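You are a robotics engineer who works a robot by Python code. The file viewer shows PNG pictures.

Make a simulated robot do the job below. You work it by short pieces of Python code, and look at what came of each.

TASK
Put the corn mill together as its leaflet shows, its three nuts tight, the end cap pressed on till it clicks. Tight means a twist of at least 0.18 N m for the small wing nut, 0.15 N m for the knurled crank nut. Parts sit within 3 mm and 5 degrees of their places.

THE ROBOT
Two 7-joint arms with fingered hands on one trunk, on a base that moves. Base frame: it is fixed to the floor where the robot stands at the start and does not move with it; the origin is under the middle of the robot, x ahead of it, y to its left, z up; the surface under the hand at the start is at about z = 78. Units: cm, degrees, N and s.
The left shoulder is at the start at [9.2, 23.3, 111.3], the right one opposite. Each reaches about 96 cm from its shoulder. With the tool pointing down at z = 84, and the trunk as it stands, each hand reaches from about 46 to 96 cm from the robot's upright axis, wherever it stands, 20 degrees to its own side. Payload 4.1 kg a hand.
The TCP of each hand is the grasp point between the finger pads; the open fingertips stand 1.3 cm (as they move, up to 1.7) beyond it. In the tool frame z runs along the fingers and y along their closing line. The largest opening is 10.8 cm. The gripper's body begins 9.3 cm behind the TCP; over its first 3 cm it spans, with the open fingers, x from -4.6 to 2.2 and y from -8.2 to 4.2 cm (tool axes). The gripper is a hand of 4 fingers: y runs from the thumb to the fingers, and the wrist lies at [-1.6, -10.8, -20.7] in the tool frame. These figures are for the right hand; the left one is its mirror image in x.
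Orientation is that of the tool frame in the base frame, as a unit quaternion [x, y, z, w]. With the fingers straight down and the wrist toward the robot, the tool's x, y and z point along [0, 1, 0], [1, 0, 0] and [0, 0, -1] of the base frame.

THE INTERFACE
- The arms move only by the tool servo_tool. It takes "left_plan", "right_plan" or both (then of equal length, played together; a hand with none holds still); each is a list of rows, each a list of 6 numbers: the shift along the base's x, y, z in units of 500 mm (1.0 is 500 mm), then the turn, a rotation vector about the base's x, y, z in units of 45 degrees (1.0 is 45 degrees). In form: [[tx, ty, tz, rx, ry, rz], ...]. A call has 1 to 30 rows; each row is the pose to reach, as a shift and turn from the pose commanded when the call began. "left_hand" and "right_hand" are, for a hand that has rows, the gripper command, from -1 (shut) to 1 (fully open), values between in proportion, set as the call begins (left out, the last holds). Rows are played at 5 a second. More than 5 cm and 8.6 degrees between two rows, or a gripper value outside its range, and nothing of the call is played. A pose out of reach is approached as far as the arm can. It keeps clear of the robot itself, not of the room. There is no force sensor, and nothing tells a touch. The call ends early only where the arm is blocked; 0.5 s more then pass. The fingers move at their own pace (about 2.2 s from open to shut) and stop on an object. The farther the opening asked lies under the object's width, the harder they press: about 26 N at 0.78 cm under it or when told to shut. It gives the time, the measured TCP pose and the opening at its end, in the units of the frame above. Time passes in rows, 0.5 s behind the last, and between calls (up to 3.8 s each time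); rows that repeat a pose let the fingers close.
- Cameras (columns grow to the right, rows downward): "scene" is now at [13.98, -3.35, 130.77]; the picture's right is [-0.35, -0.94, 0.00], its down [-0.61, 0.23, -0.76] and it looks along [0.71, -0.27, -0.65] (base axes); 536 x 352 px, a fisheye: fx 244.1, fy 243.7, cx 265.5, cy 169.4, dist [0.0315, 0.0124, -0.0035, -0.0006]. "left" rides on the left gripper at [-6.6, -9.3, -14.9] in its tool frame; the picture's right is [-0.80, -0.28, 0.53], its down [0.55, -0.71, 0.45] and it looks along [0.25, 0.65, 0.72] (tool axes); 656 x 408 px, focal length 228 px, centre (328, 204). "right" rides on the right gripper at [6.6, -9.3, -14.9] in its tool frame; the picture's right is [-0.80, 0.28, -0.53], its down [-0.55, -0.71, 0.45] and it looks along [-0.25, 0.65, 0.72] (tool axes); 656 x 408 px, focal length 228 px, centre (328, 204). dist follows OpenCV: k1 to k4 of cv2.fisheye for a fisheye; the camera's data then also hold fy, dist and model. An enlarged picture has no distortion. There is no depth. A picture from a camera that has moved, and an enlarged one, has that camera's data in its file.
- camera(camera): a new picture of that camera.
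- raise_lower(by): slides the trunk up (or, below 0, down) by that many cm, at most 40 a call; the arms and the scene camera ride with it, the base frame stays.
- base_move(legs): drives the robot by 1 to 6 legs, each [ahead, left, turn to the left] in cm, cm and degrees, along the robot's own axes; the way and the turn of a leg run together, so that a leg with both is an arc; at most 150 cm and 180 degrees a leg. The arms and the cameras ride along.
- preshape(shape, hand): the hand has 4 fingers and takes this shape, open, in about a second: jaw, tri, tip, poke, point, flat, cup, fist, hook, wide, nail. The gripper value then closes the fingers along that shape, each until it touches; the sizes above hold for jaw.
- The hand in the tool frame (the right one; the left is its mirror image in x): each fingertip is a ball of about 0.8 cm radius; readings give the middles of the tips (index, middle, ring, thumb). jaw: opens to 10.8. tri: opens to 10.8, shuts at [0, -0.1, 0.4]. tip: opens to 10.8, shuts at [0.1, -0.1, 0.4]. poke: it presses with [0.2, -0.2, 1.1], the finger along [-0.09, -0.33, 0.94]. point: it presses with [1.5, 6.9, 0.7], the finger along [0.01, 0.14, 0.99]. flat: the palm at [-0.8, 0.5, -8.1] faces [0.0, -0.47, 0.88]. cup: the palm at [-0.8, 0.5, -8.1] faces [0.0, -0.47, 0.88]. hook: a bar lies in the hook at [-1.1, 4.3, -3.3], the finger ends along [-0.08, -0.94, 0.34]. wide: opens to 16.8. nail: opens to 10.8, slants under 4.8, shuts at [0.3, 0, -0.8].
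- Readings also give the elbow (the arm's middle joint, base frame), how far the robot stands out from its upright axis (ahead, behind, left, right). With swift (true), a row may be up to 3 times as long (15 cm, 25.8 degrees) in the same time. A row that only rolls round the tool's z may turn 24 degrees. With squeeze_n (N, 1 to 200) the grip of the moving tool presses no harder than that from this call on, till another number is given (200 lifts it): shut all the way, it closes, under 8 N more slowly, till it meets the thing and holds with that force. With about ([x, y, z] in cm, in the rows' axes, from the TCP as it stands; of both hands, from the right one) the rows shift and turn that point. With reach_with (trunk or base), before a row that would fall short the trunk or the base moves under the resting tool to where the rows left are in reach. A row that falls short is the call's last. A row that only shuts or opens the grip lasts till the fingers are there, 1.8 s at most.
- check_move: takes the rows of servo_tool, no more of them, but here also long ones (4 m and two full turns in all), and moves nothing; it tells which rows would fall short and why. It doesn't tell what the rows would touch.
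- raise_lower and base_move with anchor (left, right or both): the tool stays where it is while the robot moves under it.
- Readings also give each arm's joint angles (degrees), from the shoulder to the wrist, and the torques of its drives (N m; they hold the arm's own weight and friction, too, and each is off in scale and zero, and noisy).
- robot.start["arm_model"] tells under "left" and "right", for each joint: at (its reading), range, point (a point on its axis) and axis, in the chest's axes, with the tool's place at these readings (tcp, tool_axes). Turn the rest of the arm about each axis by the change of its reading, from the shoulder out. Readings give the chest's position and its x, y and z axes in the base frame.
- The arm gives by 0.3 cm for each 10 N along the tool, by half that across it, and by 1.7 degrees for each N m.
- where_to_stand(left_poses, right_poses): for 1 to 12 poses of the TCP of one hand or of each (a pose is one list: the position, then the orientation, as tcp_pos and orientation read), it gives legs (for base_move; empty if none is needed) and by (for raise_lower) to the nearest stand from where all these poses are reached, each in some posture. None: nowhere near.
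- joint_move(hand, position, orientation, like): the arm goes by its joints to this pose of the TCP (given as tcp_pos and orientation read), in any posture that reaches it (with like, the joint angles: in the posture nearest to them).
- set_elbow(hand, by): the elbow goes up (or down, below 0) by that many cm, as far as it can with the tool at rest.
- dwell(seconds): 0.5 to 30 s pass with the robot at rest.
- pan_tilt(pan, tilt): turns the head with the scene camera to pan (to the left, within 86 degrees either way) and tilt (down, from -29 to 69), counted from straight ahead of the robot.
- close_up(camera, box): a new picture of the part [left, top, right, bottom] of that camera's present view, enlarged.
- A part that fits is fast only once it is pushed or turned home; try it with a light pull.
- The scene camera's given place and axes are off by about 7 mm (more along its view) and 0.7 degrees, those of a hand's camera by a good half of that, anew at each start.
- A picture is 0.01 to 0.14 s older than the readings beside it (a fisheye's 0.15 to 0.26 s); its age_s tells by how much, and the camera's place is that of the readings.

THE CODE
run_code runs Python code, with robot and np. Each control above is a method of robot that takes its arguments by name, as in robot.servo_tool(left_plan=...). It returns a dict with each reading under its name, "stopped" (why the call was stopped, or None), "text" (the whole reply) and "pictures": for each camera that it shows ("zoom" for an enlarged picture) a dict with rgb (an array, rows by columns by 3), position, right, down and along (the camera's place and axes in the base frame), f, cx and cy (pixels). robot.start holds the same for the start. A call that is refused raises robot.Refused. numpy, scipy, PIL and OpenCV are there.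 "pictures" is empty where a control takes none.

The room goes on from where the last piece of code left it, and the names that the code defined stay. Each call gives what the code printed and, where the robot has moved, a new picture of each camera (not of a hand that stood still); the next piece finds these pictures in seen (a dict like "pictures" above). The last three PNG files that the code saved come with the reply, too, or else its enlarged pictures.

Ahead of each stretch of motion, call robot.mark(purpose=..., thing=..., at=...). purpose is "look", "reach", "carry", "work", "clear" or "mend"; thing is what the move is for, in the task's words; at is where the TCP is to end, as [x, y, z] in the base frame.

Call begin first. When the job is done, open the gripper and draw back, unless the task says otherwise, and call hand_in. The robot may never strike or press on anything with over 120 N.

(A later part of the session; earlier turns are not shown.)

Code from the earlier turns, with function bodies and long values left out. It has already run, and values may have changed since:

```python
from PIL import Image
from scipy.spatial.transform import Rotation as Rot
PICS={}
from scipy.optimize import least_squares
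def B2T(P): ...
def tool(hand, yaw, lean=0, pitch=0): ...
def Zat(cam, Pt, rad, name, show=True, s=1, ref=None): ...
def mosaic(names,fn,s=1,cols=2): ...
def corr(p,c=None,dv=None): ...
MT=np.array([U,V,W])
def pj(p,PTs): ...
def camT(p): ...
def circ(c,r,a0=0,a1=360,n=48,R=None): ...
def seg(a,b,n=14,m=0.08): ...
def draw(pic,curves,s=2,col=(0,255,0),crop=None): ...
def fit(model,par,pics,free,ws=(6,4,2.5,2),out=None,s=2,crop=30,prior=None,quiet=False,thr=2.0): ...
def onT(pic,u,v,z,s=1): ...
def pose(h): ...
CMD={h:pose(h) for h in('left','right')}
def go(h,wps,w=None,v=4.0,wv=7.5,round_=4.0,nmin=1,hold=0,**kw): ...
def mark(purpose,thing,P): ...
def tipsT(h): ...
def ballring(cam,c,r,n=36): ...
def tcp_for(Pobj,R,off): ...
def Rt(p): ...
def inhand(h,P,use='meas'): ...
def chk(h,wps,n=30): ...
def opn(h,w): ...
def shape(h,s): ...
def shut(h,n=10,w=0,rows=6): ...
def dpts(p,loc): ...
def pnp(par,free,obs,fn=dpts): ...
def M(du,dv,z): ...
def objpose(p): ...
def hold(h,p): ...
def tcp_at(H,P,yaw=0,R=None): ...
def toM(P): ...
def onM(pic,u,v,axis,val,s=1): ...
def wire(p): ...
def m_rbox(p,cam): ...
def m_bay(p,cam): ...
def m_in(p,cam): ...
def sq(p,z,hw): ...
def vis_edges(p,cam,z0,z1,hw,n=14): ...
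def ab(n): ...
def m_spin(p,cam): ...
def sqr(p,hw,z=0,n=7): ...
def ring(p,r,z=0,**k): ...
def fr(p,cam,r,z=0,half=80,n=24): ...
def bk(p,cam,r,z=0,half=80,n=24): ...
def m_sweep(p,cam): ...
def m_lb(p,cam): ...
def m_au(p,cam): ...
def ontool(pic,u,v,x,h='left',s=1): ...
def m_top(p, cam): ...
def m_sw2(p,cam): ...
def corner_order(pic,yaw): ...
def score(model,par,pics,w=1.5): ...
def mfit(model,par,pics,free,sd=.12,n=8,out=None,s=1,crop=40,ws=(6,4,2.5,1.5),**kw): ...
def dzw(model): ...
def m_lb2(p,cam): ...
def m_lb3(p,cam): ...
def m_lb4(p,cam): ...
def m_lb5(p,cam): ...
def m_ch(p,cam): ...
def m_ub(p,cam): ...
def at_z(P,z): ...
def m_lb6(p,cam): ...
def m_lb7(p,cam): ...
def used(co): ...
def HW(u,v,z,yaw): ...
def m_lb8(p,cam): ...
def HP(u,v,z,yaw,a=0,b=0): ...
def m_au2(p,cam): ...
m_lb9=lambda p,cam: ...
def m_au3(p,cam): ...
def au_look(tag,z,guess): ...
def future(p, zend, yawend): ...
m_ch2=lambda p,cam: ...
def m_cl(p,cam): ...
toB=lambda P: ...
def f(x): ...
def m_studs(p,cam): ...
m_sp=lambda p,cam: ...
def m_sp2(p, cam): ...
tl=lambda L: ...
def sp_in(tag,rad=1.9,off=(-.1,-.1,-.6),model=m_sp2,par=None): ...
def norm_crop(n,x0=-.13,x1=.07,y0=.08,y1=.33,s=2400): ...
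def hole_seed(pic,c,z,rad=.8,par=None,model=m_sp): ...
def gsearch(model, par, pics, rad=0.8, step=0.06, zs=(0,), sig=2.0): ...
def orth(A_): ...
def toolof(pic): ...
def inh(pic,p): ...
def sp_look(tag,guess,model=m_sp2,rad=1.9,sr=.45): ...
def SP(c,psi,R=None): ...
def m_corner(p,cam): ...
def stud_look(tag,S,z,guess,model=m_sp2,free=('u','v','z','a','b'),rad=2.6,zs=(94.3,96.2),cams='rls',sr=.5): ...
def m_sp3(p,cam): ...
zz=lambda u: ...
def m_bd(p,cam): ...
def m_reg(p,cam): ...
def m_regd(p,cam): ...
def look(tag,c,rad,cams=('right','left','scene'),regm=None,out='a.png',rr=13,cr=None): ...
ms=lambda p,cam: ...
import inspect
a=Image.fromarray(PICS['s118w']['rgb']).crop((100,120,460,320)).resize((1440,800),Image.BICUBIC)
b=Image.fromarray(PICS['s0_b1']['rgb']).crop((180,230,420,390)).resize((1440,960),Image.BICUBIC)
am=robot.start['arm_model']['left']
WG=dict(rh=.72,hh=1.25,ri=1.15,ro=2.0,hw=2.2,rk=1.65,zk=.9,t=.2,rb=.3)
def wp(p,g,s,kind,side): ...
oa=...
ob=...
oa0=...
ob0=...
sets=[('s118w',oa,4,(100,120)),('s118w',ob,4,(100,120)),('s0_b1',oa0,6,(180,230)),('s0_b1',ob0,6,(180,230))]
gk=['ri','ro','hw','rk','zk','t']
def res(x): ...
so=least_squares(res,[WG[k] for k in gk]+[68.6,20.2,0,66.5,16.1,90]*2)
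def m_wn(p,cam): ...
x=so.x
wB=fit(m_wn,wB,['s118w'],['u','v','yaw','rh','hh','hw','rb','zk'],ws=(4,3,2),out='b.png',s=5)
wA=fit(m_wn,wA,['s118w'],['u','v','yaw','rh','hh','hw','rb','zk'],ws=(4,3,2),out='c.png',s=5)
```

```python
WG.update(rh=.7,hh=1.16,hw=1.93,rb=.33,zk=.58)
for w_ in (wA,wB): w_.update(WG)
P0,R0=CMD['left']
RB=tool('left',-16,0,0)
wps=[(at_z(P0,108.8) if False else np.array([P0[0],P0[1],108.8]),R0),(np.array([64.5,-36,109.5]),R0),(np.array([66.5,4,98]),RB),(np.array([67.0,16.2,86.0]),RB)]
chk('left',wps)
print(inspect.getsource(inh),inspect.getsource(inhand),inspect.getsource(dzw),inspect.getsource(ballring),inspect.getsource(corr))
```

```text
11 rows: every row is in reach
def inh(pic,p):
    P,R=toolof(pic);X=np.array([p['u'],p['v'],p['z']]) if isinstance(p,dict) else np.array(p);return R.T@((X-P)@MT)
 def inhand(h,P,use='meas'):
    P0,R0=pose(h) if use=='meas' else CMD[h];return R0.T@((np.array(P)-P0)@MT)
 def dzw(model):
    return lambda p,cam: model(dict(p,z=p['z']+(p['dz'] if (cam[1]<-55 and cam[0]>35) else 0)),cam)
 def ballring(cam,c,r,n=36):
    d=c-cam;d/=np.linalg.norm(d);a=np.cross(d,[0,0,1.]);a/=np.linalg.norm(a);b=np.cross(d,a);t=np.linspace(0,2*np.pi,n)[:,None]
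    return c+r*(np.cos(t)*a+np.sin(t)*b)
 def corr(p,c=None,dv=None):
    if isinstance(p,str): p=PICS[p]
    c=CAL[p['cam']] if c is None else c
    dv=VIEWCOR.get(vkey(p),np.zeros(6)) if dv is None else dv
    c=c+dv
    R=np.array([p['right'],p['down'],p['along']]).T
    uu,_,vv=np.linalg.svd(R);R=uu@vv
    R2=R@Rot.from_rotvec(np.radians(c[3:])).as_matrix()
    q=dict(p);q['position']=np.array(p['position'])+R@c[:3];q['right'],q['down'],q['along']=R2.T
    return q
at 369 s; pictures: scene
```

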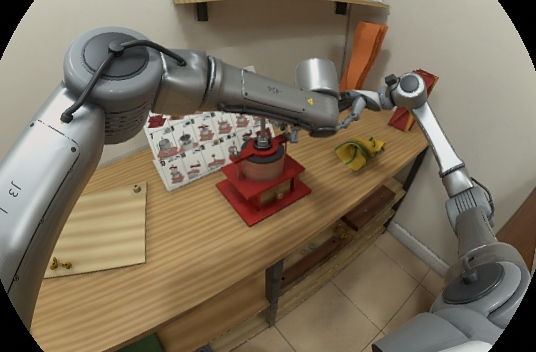

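```python
mark('reach','wing nut',[67.0,16.2,79.8])
go('left',wps,v=4.2,round_=2.5)
shape('left','tip')
Zat('left',(67.0,16.3,79.5),4,'l119',False);Zat('scene',(67.5,18,79.5),5,'s119',False)
mosaic(['l119','s119'],'a.png')
```

```text
left t 375.2 T [66.97 16.16 85.9 ] err [-0.03 -0.04 -0.1 ] [0.16 0.01 0.07] w 2.97 tips [[-0.12, 2.28, -0.77], [0.81, -0.38, -5.05], [2.63, -0.85, -6.03], [-0.04, -2.37, -0.93]] q [97.4, 101.1, -125.9, 139.1, 32.9, -42.2, 83.8]
left t 376.1 T [67.   16.14 85.87] err [-0.   -0.06 -0.13] [0.08 0.08 0.07] w 10.46 tips [[-0.03, 6.08, 0.37], [0.81, -0.38, -5.05], [2.63, -0.85, -6.03], [0.63, -5.88, 0.21]] q [97.3, 101.0, -125.9, 139.0, 32.8, -42.1, 83.9]
at 376 s; pictures: scene, left, a.png
```

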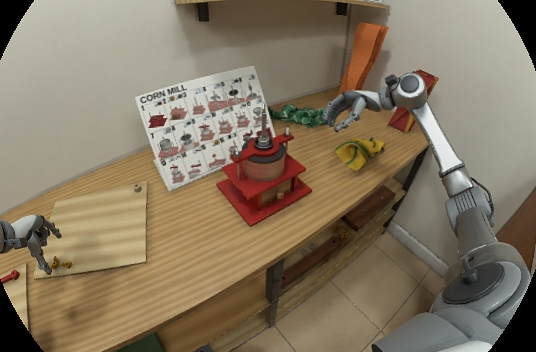

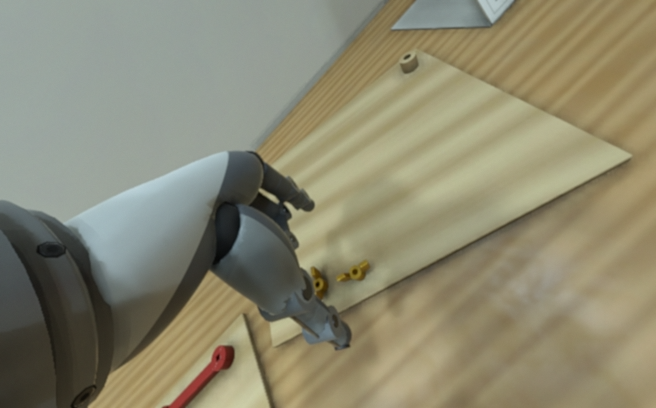

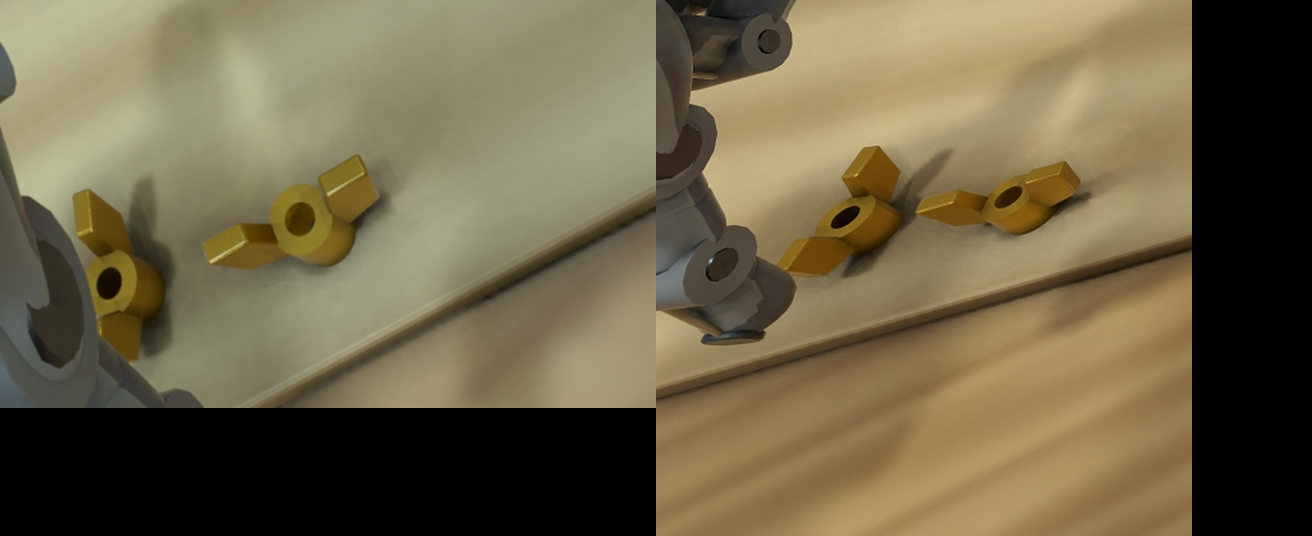

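```python
b1=gsearch(m_wn,wB,['l119'],rad=.8,step=.05)
b1=fit(m_wn,b1,['l119'],['u','v','yaw'],ws=(4,3,2),out='a.png',s=4)
b2=fit(m_wn,b1,['l119'],['u','v','z','yaw'],ws=(4,3,2))
b3=fit(m_wn,b1,['l119','s119'],['u','v','z','yaw'],ws=(6,4,3,2),out='b.png',s=3)
a1=gsearch(m_wn,wA,['l119'],rad=.8,step=.05);a1=fit(m_wn,a1,['l119'],['u','v','yaw'],ws=(4,3,2))
print(toolof('l119'),pose('left')[0],CMD['left'][0])
```

```text
{'u': 66.82, 'v': 16.15, 'yaw': 73.84} med px 0.31
{'u': 66.83, 'v': 16.16, 'z': 78.55, 'yaw': 73.79} med px 0.27
{'u': 66.74, 'v': 16.12, 'z': 78.74, 'yaw': 73.68} med px 0.44
{'u': 68.91, 'v': 20.25, 'yaw': -27.21} med px 0.19
(array([66.99, 16.18, 85.78]), array([[ 0.61,  0.79,  0.  ],
       [ 0.79, -0.61,  0.  ],
       [ 0.  , -0.  , -1.  ]])) [67.   16.14 85.87] [67.  16.2 86. ]
at 376 s; pictures: a.png, b.png
```

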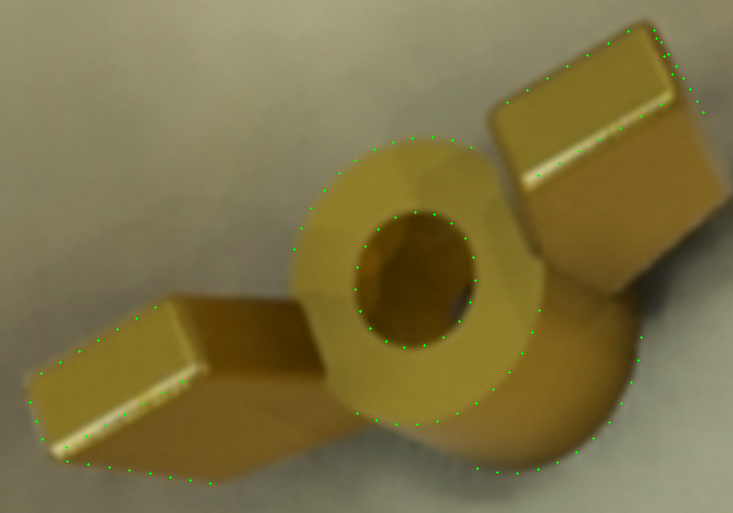

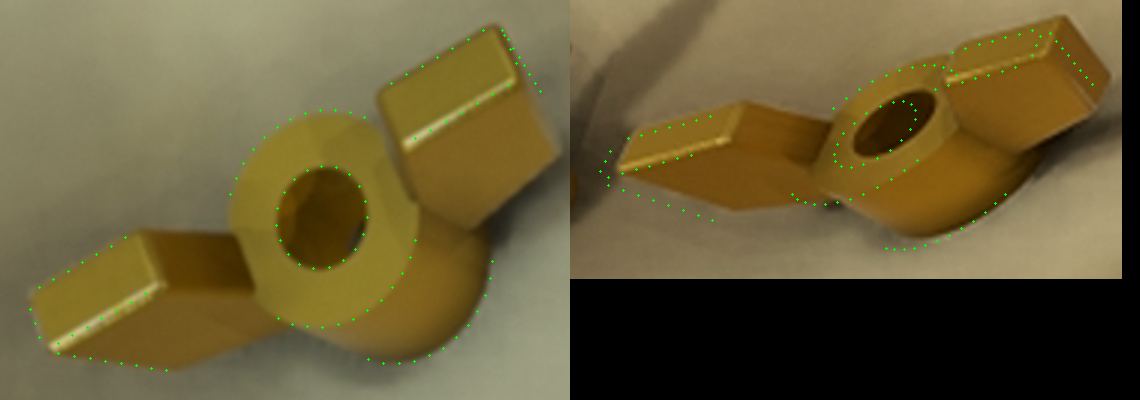

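```python
GPs=np.array([0.06,-0.15,0.38])
RB=tool('left',73.8-90,0,0)
Pg=tcp_for([66.82,16.15,78.58+0.80],RB,GPs);print(Pg)
mark('reach','wing nut',Pg)
go('left',[(Pg+[0,0,2.5],RB),(Pg+[0,0,.45],RB)],w=3.0,v=1.3,hold=2)
Zat('left',(66.8,16.15,79.5),3,'l120',False);Zat('scene',(66.8,16.15,79.8),3.5,'s120',False)
mosaic(['l120','s120'],'a.png');print(tipsT('left'))
```

```text
[66.95 16.05 79.76]
left t 378.1 T [66.88 16.13 80.08] err [-0.07  0.08 -0.13] [0.08 0.08 0.27] w 3.2 tips [[-0.02, 2.17, 0.41], [0.81, -0.38, -5.05], [2.62, -0.84, -5.89], [0.06, -2.41, 0.3]] q [86.2, 96.2, -125.1, 134.7, 17.7, -39.3, 95.4]
[[68.96 15.52 79.67]
 [66.74 17.01 85.13]
 [66.8  18.88 85.97]
 [64.58 16.85 79.78]]
at 378 s; pictures: scene, left, a.png
```

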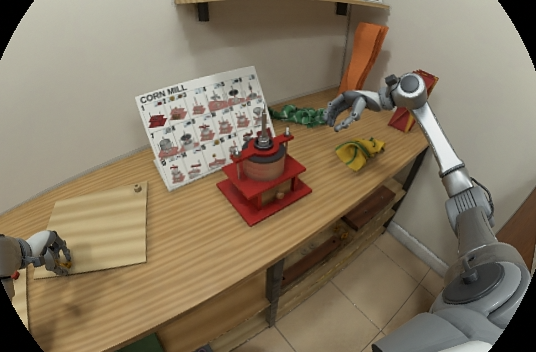

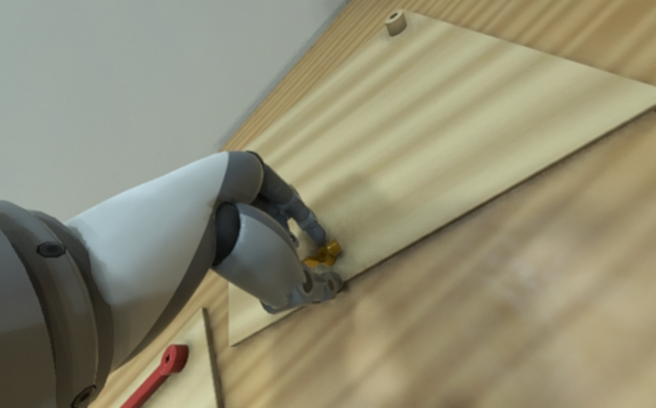

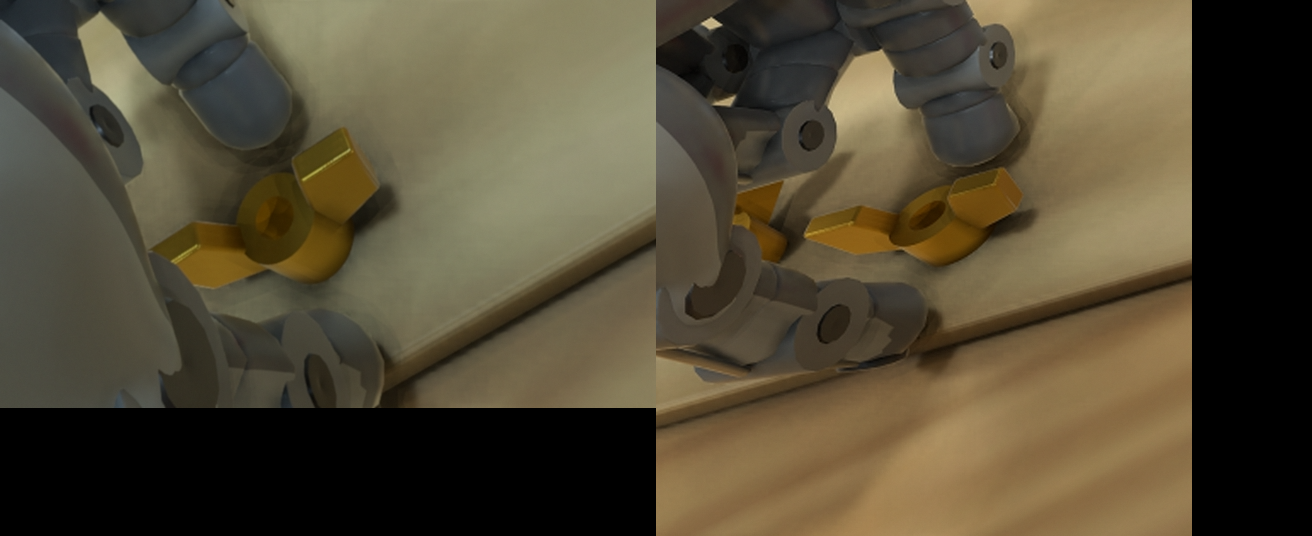

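```python
b4=fit(m_wn,b1,['l120'],['u','v','yaw'],ws=(6,4,3,2),out='a.png',s=4);print(inh('l120',b4))
b5=fit(m_wn,b4,['l120'],['u','v','z','yaw'],ws=(4,3,2));print(inh('l120',b5))
b6=fit(m_wn,b4,['l119','l120'],['u','v','z','yaw'],ws=(4,3,2));print(inh('l120',b6),toolof('l120')[0])
```

```text
{'u': 66.88, 'v': 16.15, 'yaw': 74.01} med px 0.3
[-0.01 -0.02  1.46]
{'u': 66.84, 'v': 16.14, 'z': 78.62, 'yaw': 73.92} med px 0.24
[-0.03 -0.04  1.42]
{'u': 66.72, 'v': 16.11, 'z': 78.8, 'yaw': 73.86} med px 0.42
[-0.09 -0.16  1.24] [66.9  16.15 80.04]
at 378 s; pictures: a.png
```

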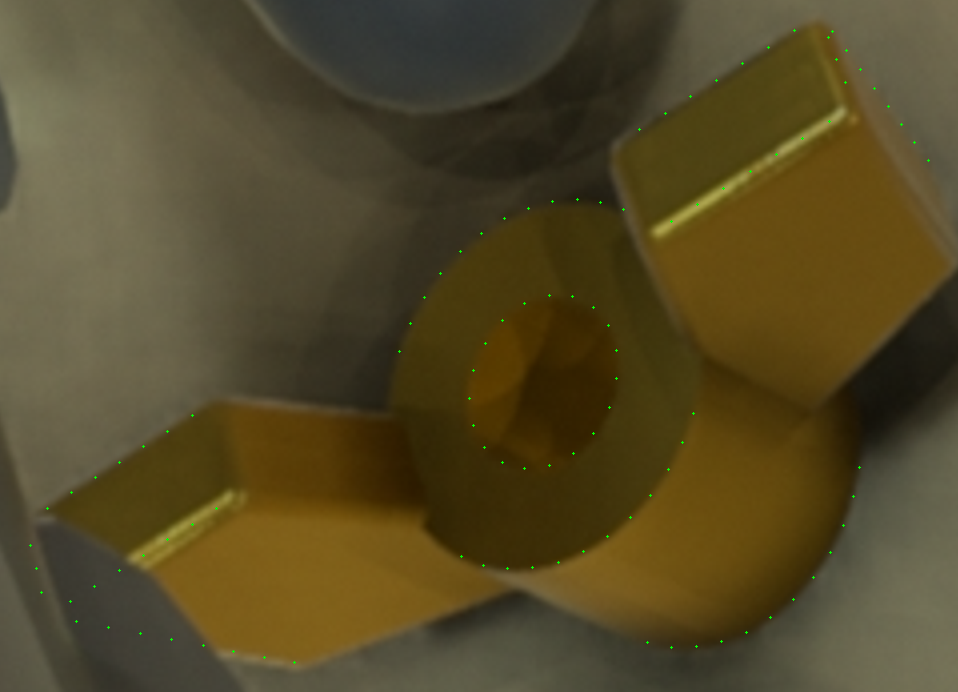

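```python
P0,R0=CMD['left']
go('left',[(P0+MT@(R0@np.array([-0.04,0.08,0.27])),R0)],v=.3,nmin=2)
shut('left',10,rows=8)
Zat('left',(66.8,16.15,79.5),3,'l121',False);Zat('scene',(66.8,16.15,79.8),3.5,'s121',False)
mosaic(['l121','s121'],'a.png');print(tipsT('left'))
b7=fit(m_wn,b5,['l121'],['u','v','z','yaw','a','b'] if False else ['u','v','z','yaw'],ws=(6,4,3,2),out='b.png',s=3);print(inh('l121',b7))
```

```text
left t 379.1 T [66.89 15.97 80.23] err [-0.12 -0.02  0.29] [ 0.09 -0.24  0.27] w 2.9 tips [[0.03, 2.22, 0.5], [0.81, -0.38, -5.05], [2.62, -0.84, -5.89], [0.06, -2.41, 0.3]] q [85.9, 95.9, -124.8, 134.6, 17.2, -39.4, 95.9]
left t 381.8 T [67.02 15.93 80.05] err [ 0.01 -0.06  0.11] [ 0.01 -0.16  0.27] w 0.83 tips [[-0.24, 0.85, 0.37], [0.85, -0.29, -6.44], [2.74, -0.51, -7.1], [-0.06, -1.26, 0.24]] q [85.9, 95.9, -124.8, 134.6, 17.3, -39.3, 95.9]
[[67.78 15.47 79.68]
 [66.96 16.83 86.49]
 [67.27 18.71 87.15]
 [65.8  16.22 79.81]]
{'u': 66.53, 'v': 16.07, 'z': 79.02, 'yaw': 71.43} med px 0.23
[-0.04 -0.54  1.02]
at 382 s; pictures: scene, left, a.png, b.png
```

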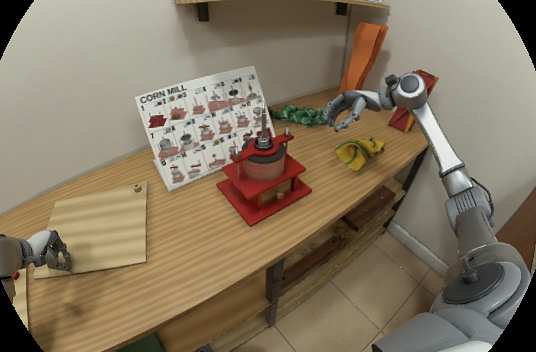

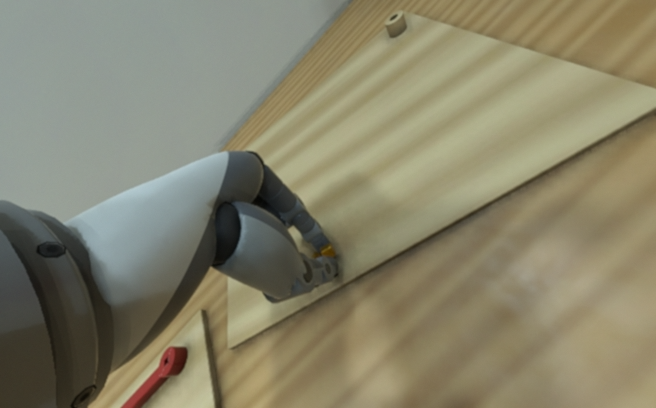

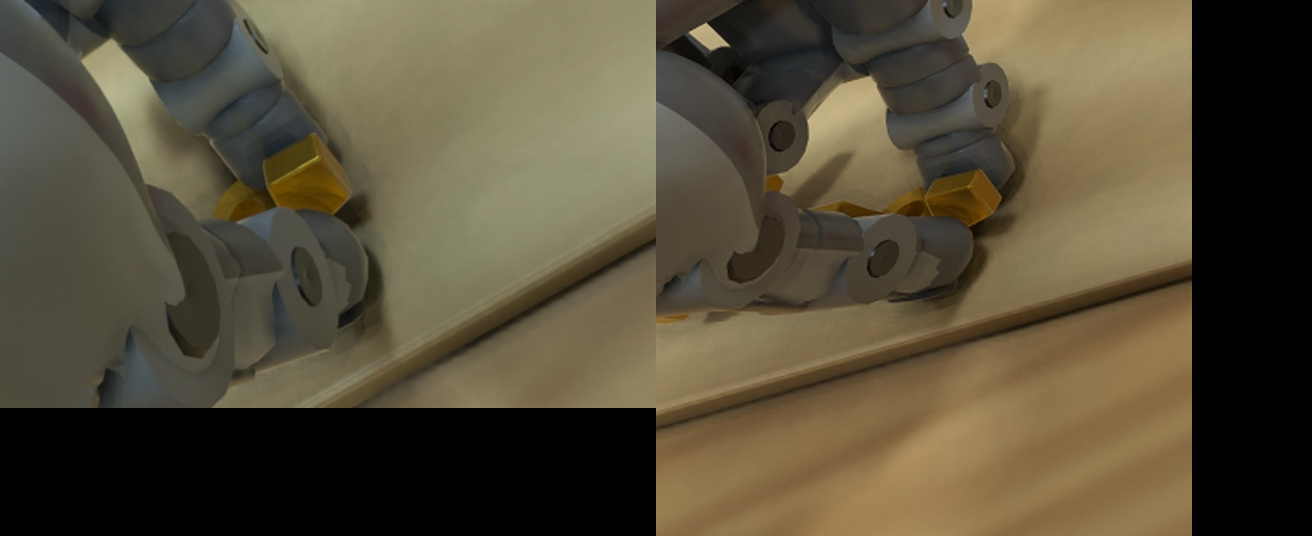

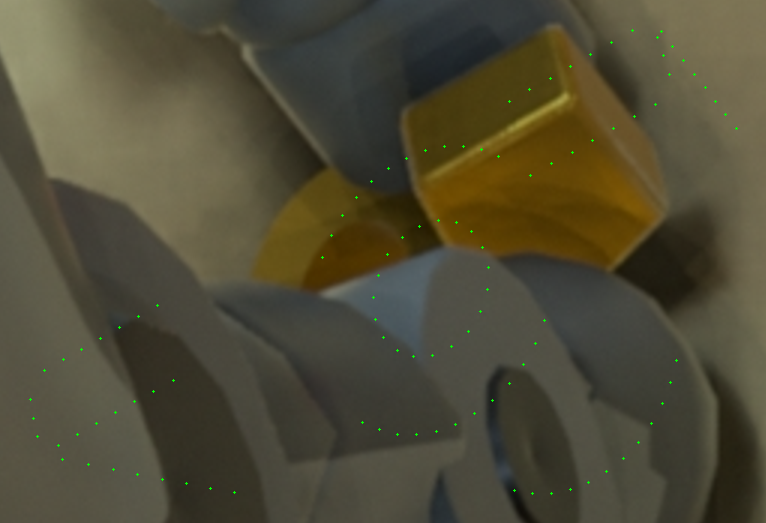

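```python
Zat('left',(66.8,16.15,79.8),1.8,'l121b',False);Zat('scene',(66.8,16.15,79.8),2.6,'s121b',False)
mosaic(['l121b','s121b'],'a.png');
Image.fromarray(PICS['l121']['rgb']).crop((190,100,390,260)).resize((1200,960),Image.BICUBIC).save('b.png')
```

```text
at 382 s; pictures: a.png, b.png
```

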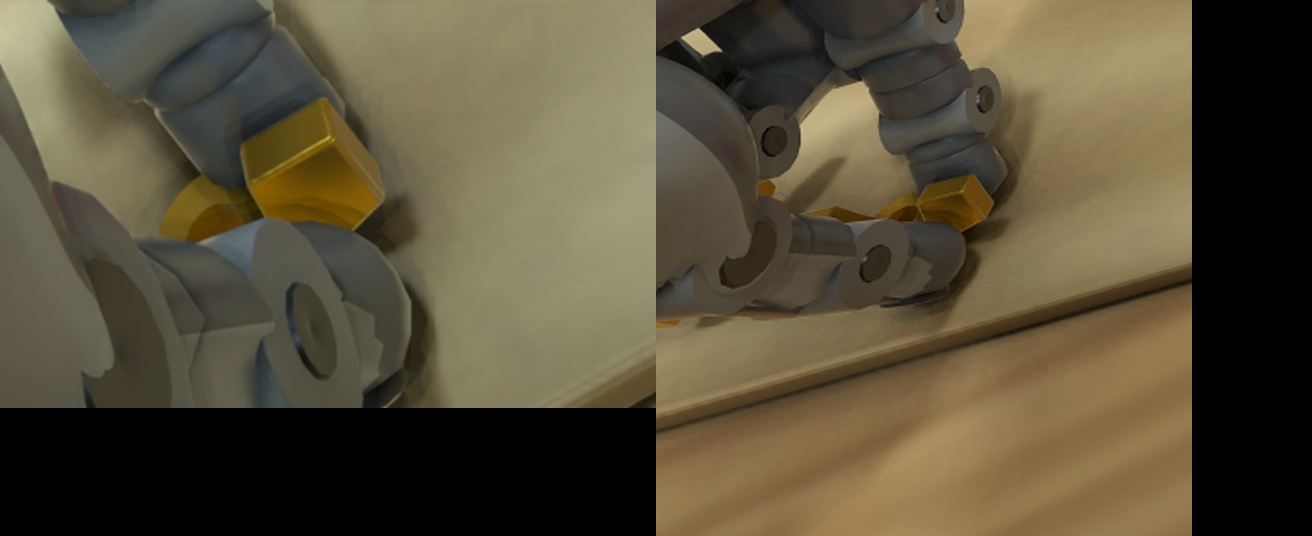

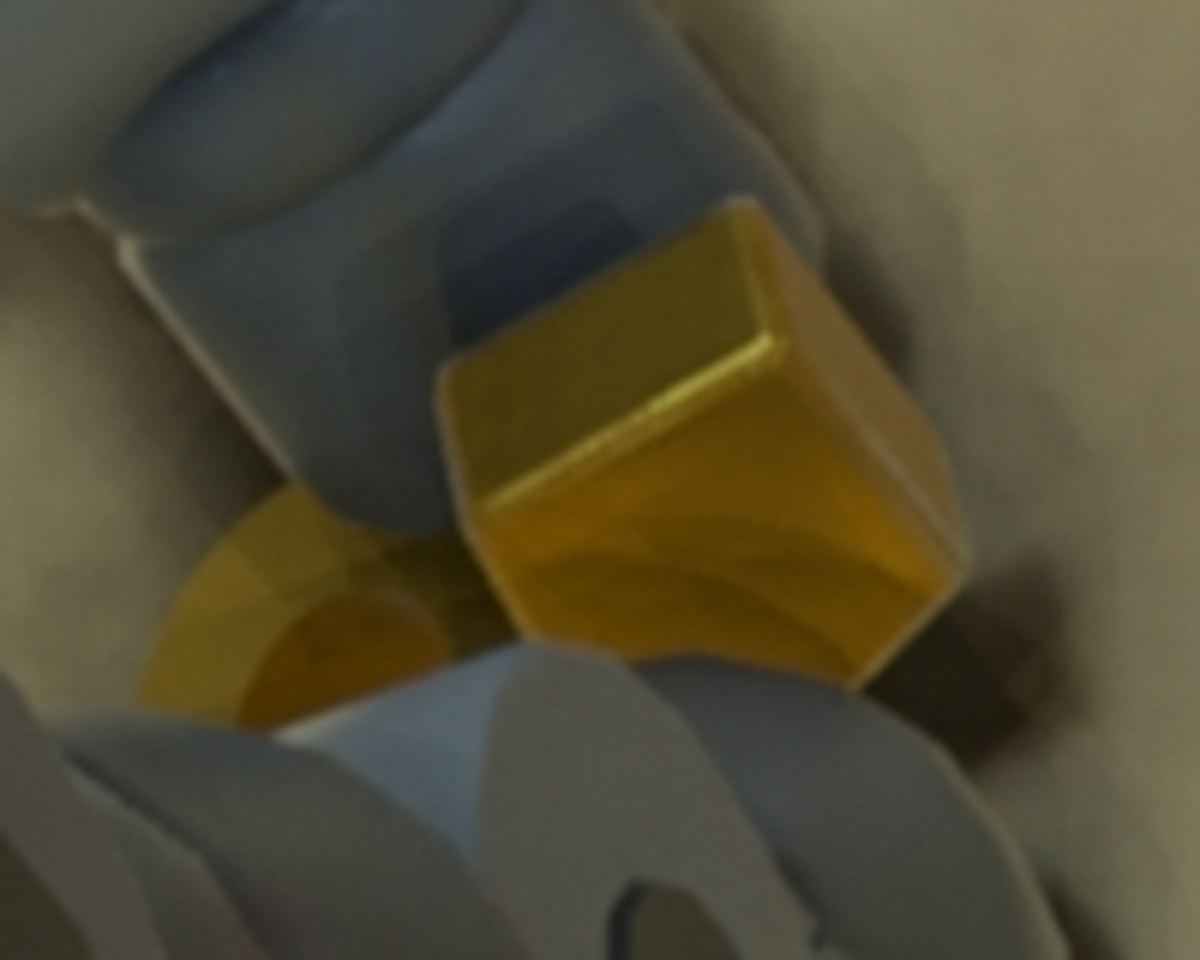

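```python
def m_wv(p,cam):
    g=WG;R=Rt(p);s=p.get('s',-1);c=R.T@(cam-np.array([p['u'],p['v'],p['z']]));sd=np.sign(c[1]);cs=[]
    K=lambda r,y,z: dpts(p,[[s*r,y*g['t'],z]])[0]
    cs+=[seg(K(g['ri'],-sd,g['hw']),K(g['ro'],-sd,g['hw']),9,.12),seg(K(g['ri'],1,g['hw']),K(g['ri'],-1,g['hw']),5,.2),seg(K(g['ri'],sd,g['hw']),K(g['ro'],sd,g['hw']),7,.12)]
    cs.append(seg(K(g['ro'],-sd,g['hw']),K(g['rk'],-sd,g['zk']),9,.1));cs.append(seg(K(g['rk'],sd,g['zk']),K(g['rk'],-sd,g['zk']),4,.2));cs.append(seg(K(g['rk'],sd,g['zk']),K(1.15,sd,g['zb']),5,.15))
    if p.get('hub',1) and cam[2]<125:
        cs.append(circ(dpts(p,[[0,0,g['hh']]])[0],g['rh'],p.get('a0',-75),p.get('a1',-25),9,R));cs.append(circ(dpts(p,[[0,0,g['hh']]])[0],g['rb'],-130,-30,9,R))
    return cs
WG['zb']=.38
o=[((-1,'i',-1),(438,372)),((-1,'i',1),(478,518)),((-1,'o',-1),(750,196)),((-1,'o',1),(780,345)),((-1,'k',1),(968,575))]
def res(x):
    p=dict(u=x[0],v=x[1],yaw=x[2],z=78.6)
    return (pj(corr('l121'),np.array([wp(p,WG,*k) for k,_ in o]))-(np.array([q for _,q in o])/6+(190,100))).ravel()
so=least_squares(res,[66.8,16.5,74]);print(so.x,so.fun.round(1))
b8=dict(u=so.x[0],v=so.x[1],yaw=so.x[2],z=78.6,a=0,b=0)
b8=fit(m_wv,b8,['l121b'],['u','v','yaw'],ws=(6,4,3,2),out='a.png',s=3,crop=80);print(inh('l121b',b8))
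b9=fit(m_wv,b8,['l121b'],['u','v','yaw','a','b'],ws=(6,4,3,2),out='b.png',s=3,crop=80);print(inh('l121b',b9))
```

```text
[67.25 16.53 70.01] [-0.1  0.2 -1.  -0.2 -0.7  1.1  0.9  0.1  1.  -1.1]
{'u': 67.17, 'v': 16.54, 'yaw': 73.87} med px 0.58
[ 0.58 -0.04  1.44]
{'u': 67.13, 'v': 16.49, 'yaw': 71.55, 'a': -1.99, 'b': 2.22} med px 0.32
[ 0.52 -0.07  1.44]
at 382 s; pictures: a.png, b.png
```

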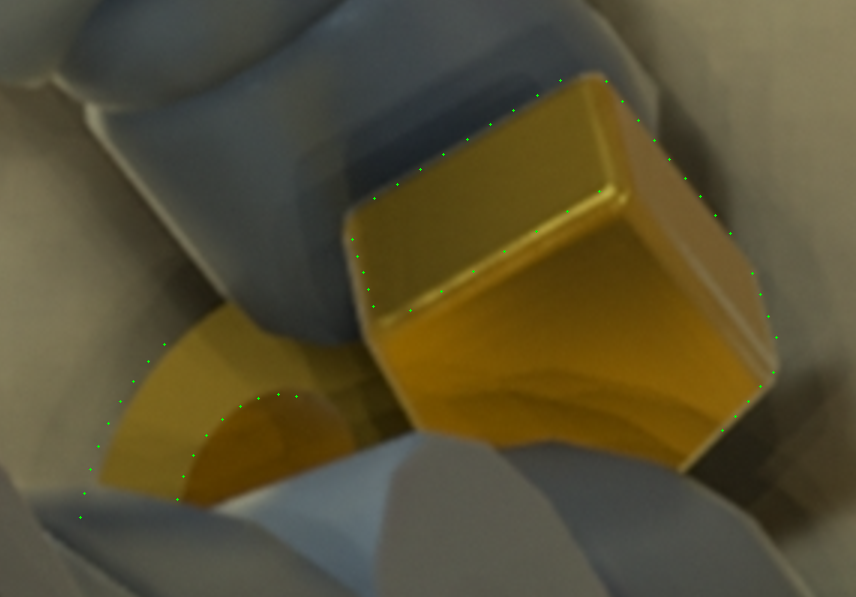

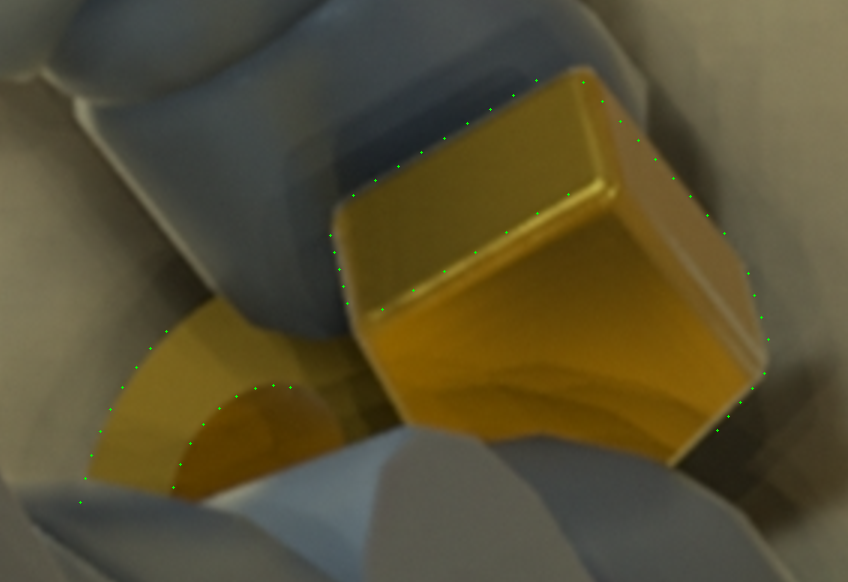

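```python
mark('mend','wing nut',CMD['left'][0])
P0,R0=CMD['left']
opn('left',2.2)
Zat('left',(66.9,16.3,79.8),2.4,'l122',False)
c1=gsearch(m_wv,dict(b8),['l122'],rad=.5,step=.04)
c1=fit(m_wv,c1,['l122'],['u','v','yaw'],ws=(6,4,3,2),out='a.png',s=2,crop=200);print(inh('l122',c1))
```

```text
left t 383.3 T [67.04 15.91 80.21] err [ 0.02 -0.08  0.27] [0.08 0.08 0.32] w 2.37 tips [[-0.14, 1.65, 0.39], [0.91, -0.42, -5.2], [2.68, -0.72, -6.1], [-0.06, -1.77, 0.32]] q [86.0, 95.9, -124.9, 134.6, 17.6, -39.3, 95.6]
{'u': 67.0, 'v': 16.61, 'yaw': 70.21} med px 0.32
[ 0.61 -0.15  1.46]
at 383 s; pictures: scene, left, a.png
```

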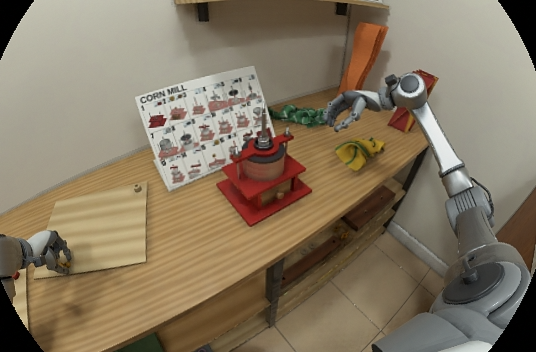

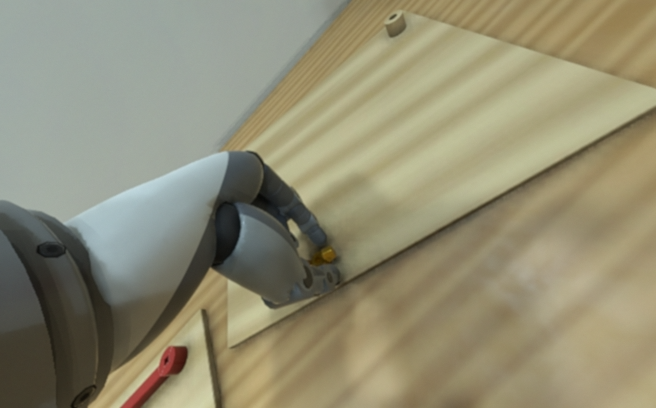

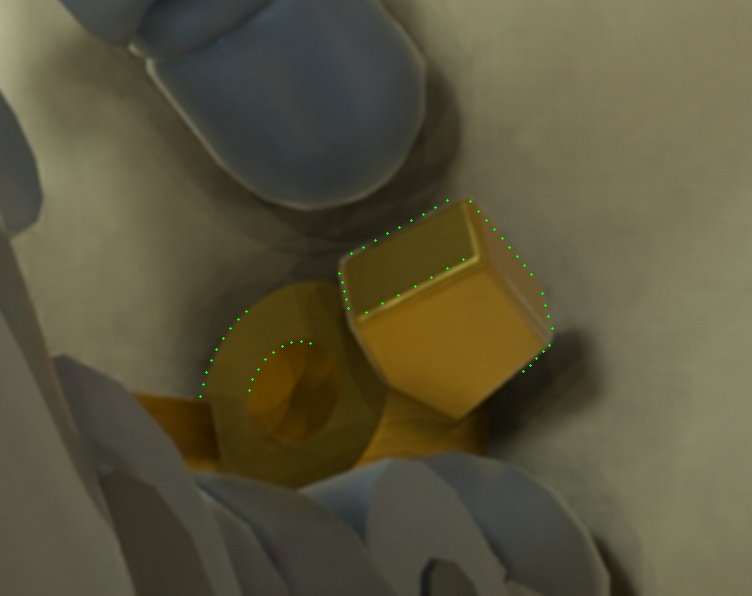

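```python
P0,R0=CMD['left']
P1=P0+MT@(R0@np.array([-0.58,-0.05,0]))+[0,0,.40]
go('left',[(P0+[0,0,.4],R0),(P1,R0)],v=.45,round_=.1)
shut('left',20,rows=6)
Zat('left',(66.9,16.3,79.8),2.4,'l123',False);Zat('scene',(66.9,16.3,79.8),3,'s123',False);mosaic(['l123','s123'],'a.png')
```

```text
left t 384.4 T [66.9  15.32 80.37] err [ 0.1  -0.12  0.03] [0.08 0.08 0.32] w 2.1 tips [[0.0, 1.85, 0.47], [1.04, -0.45, -5.15], [2.67, -0.77, -6.01], [0.09, -2.02, 0.38]] q [86.2, 95.5, -124.5, 135.4, 18.0, -40.4, 95.8]
left t 386.9 T [66.89 15.33 80.41] err [ 0.08 -0.12  0.07] [0.08 0.08 0.32] w 0.02 tips [[-0.04, 0.75, 0.5], [1.09, -0.15, -6.29], [2.7, -0.36, -7.12], [-0.09, -0.8, 0.32]] q [86.3, 95.6, -124.5, 135.4, 18.1, -40.4, 95.7]
at 387 s; pictures: scene, left, a.png
```

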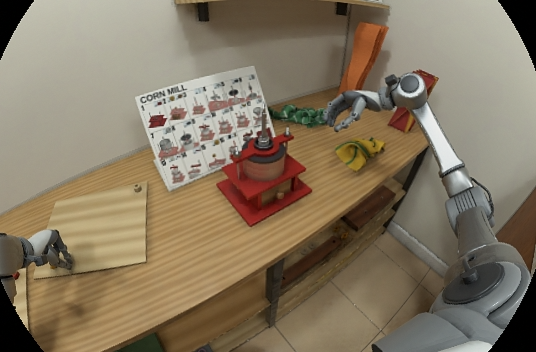

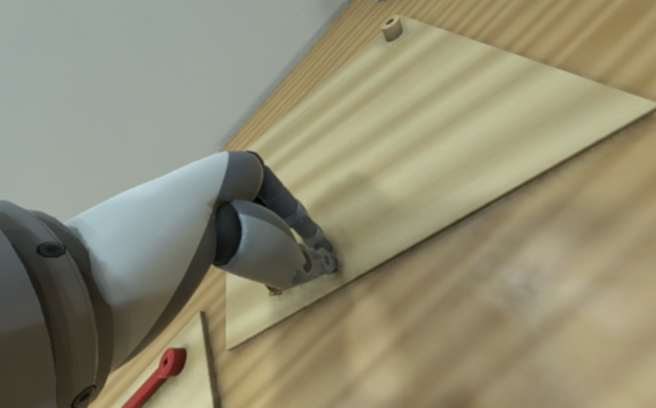

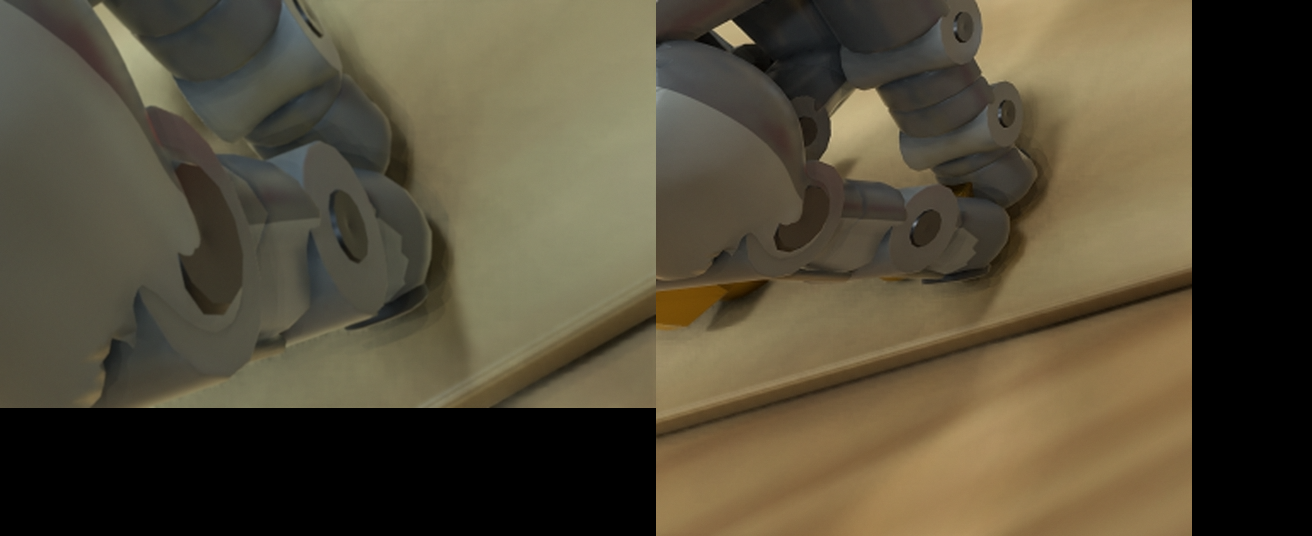

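```python
def tipcurves(n,r=.8,idx=(0,3)):
    p=PICS[n];P,R=toolof(n) if p['cam']=='left' else (B2T(p['state']['left_tcp_pos']),Rot.from_quat(p['state']['left_orientation']).as_matrix())
    t=P+(np.array(p['state']['left_fingertips'])@R.T)@MT.T;cam=camT(corr(n))
    return [ballring(cam,t[i],r) for i in idx]+[t[list(idx)]]
mosaic([draw(n,tipcurves(n),1) for n in ['l120','s120','l122','s121b','l123','s123']],'a.png')
```

```text
at 387 s; pictures: a.png
```

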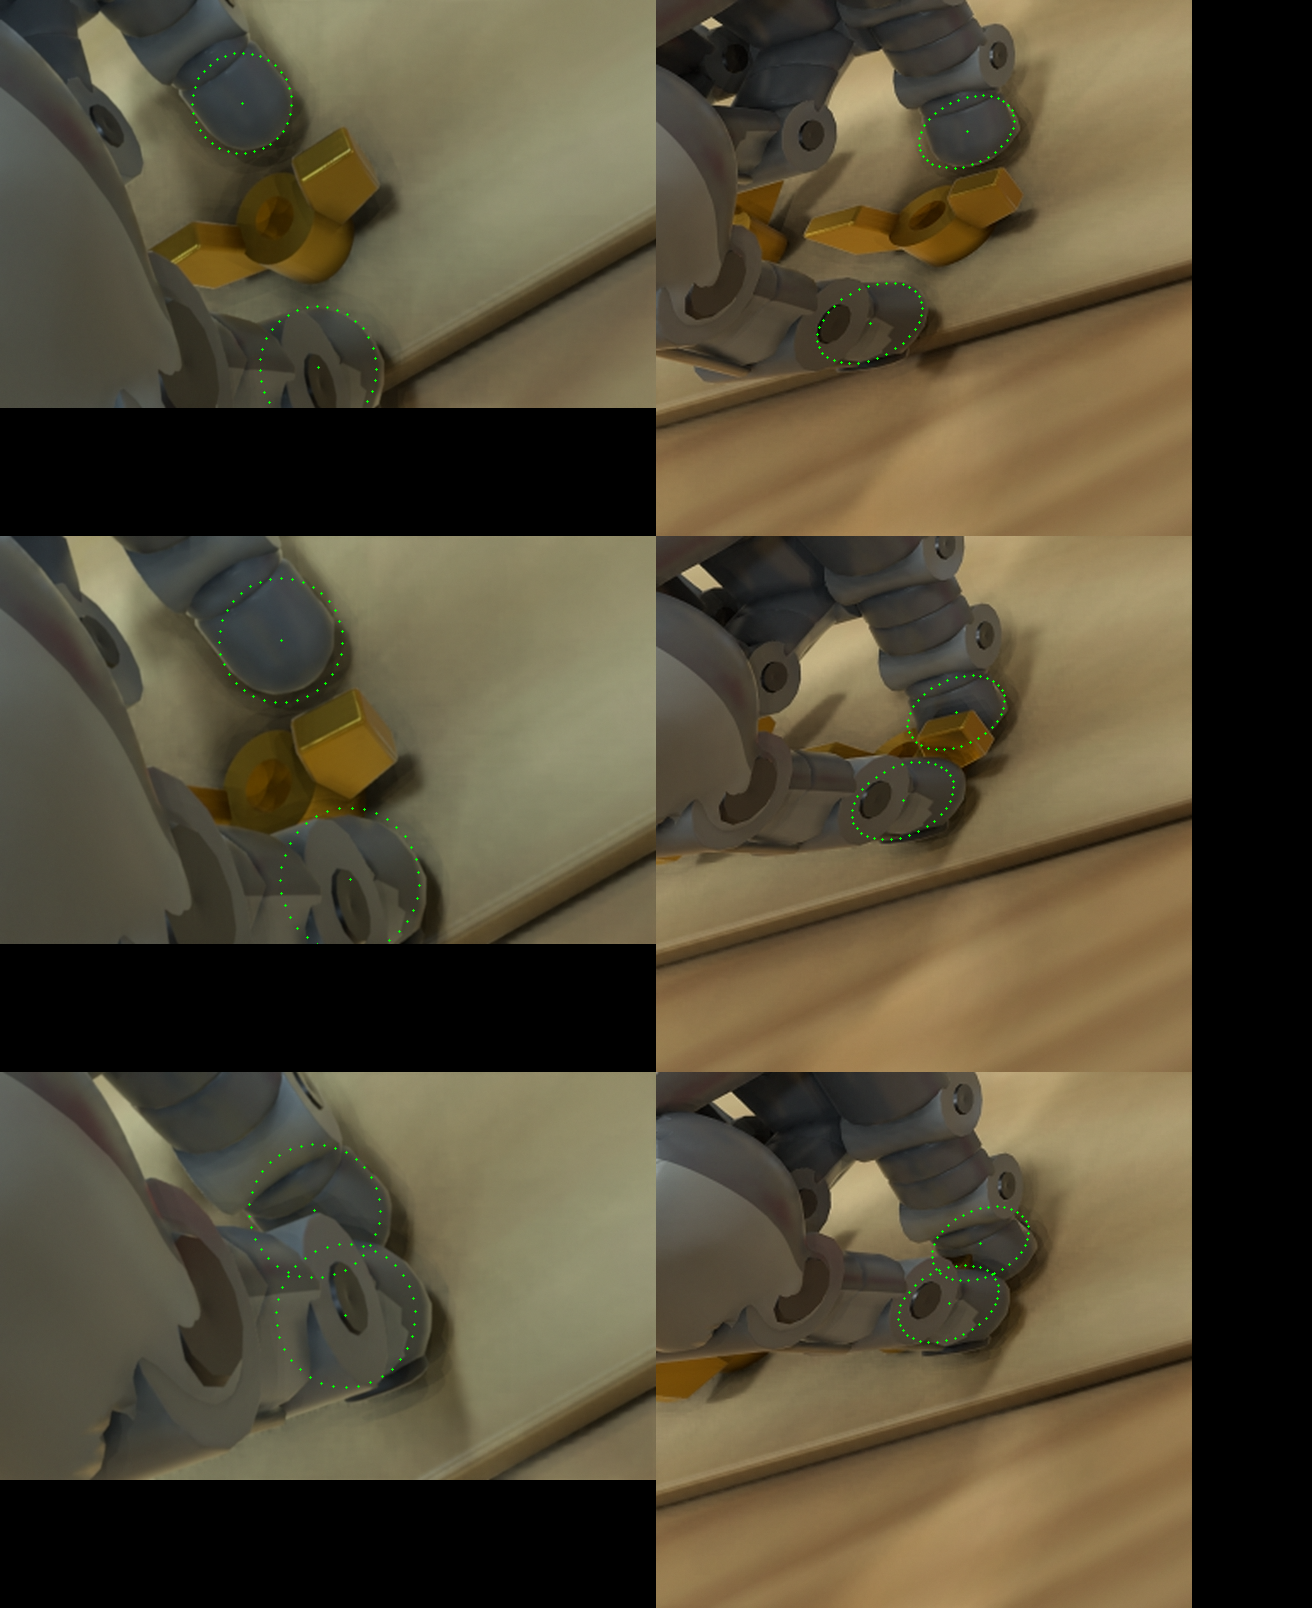

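```python
Zat('scene',(66.9,16.0,80.0),2.0,'s123b',False)
mosaic([draw(n,m_wn(dict(c1,**WG),camT(corr(n))),2) for n in ['s123b']]+[Image.fromarray(PICS['s123b']['rgb']).resize((900,900),Image.BICUBIC)],'a.png')
draw('l123',m_wn(dict(c1,**WG),camT(corr('l123'))),2).save('b.png')
```

```text
at 387 s; pictures: b.png
```

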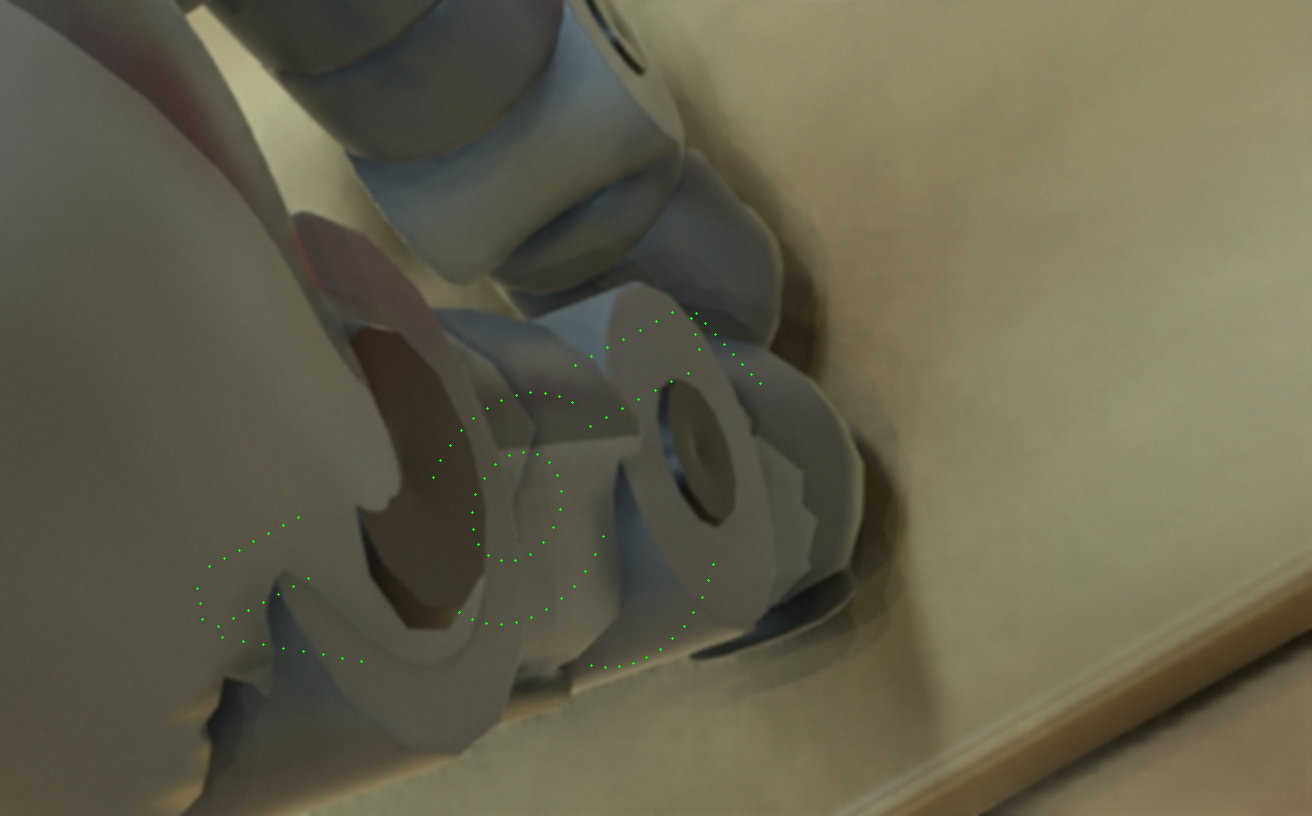

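```python
mark('carry','wing nut',[63.4,-35.7,99])
P0,R0=CMD['left']
go('left',[(P0+[0,0,1.6],R0)],v=.6)
Zat('left',(66.9,16.3,80.6),3.4,'l124',False);Zat('scene',(66.9,16.3,80.6),3.4,'s124',False);mosaic(['l124','s124'],'a.png')
```

```text
left t 388.4 T [66.71 15.41 81.86] err [-0.09 -0.03 -0.08] [0.08 0.08 0.32] w 0.02 tips [[-0.21, 0.61, 0.51], [0.98, -0.21, -6.42], [2.7, -0.36, -7.12], [-0.17, -0.83, 0.49]] q [88.5, 97.0, -124.2, 136.9, 21.9, -41.2, 92.7]
at 388 s; pictures: scene, left, a.png
```

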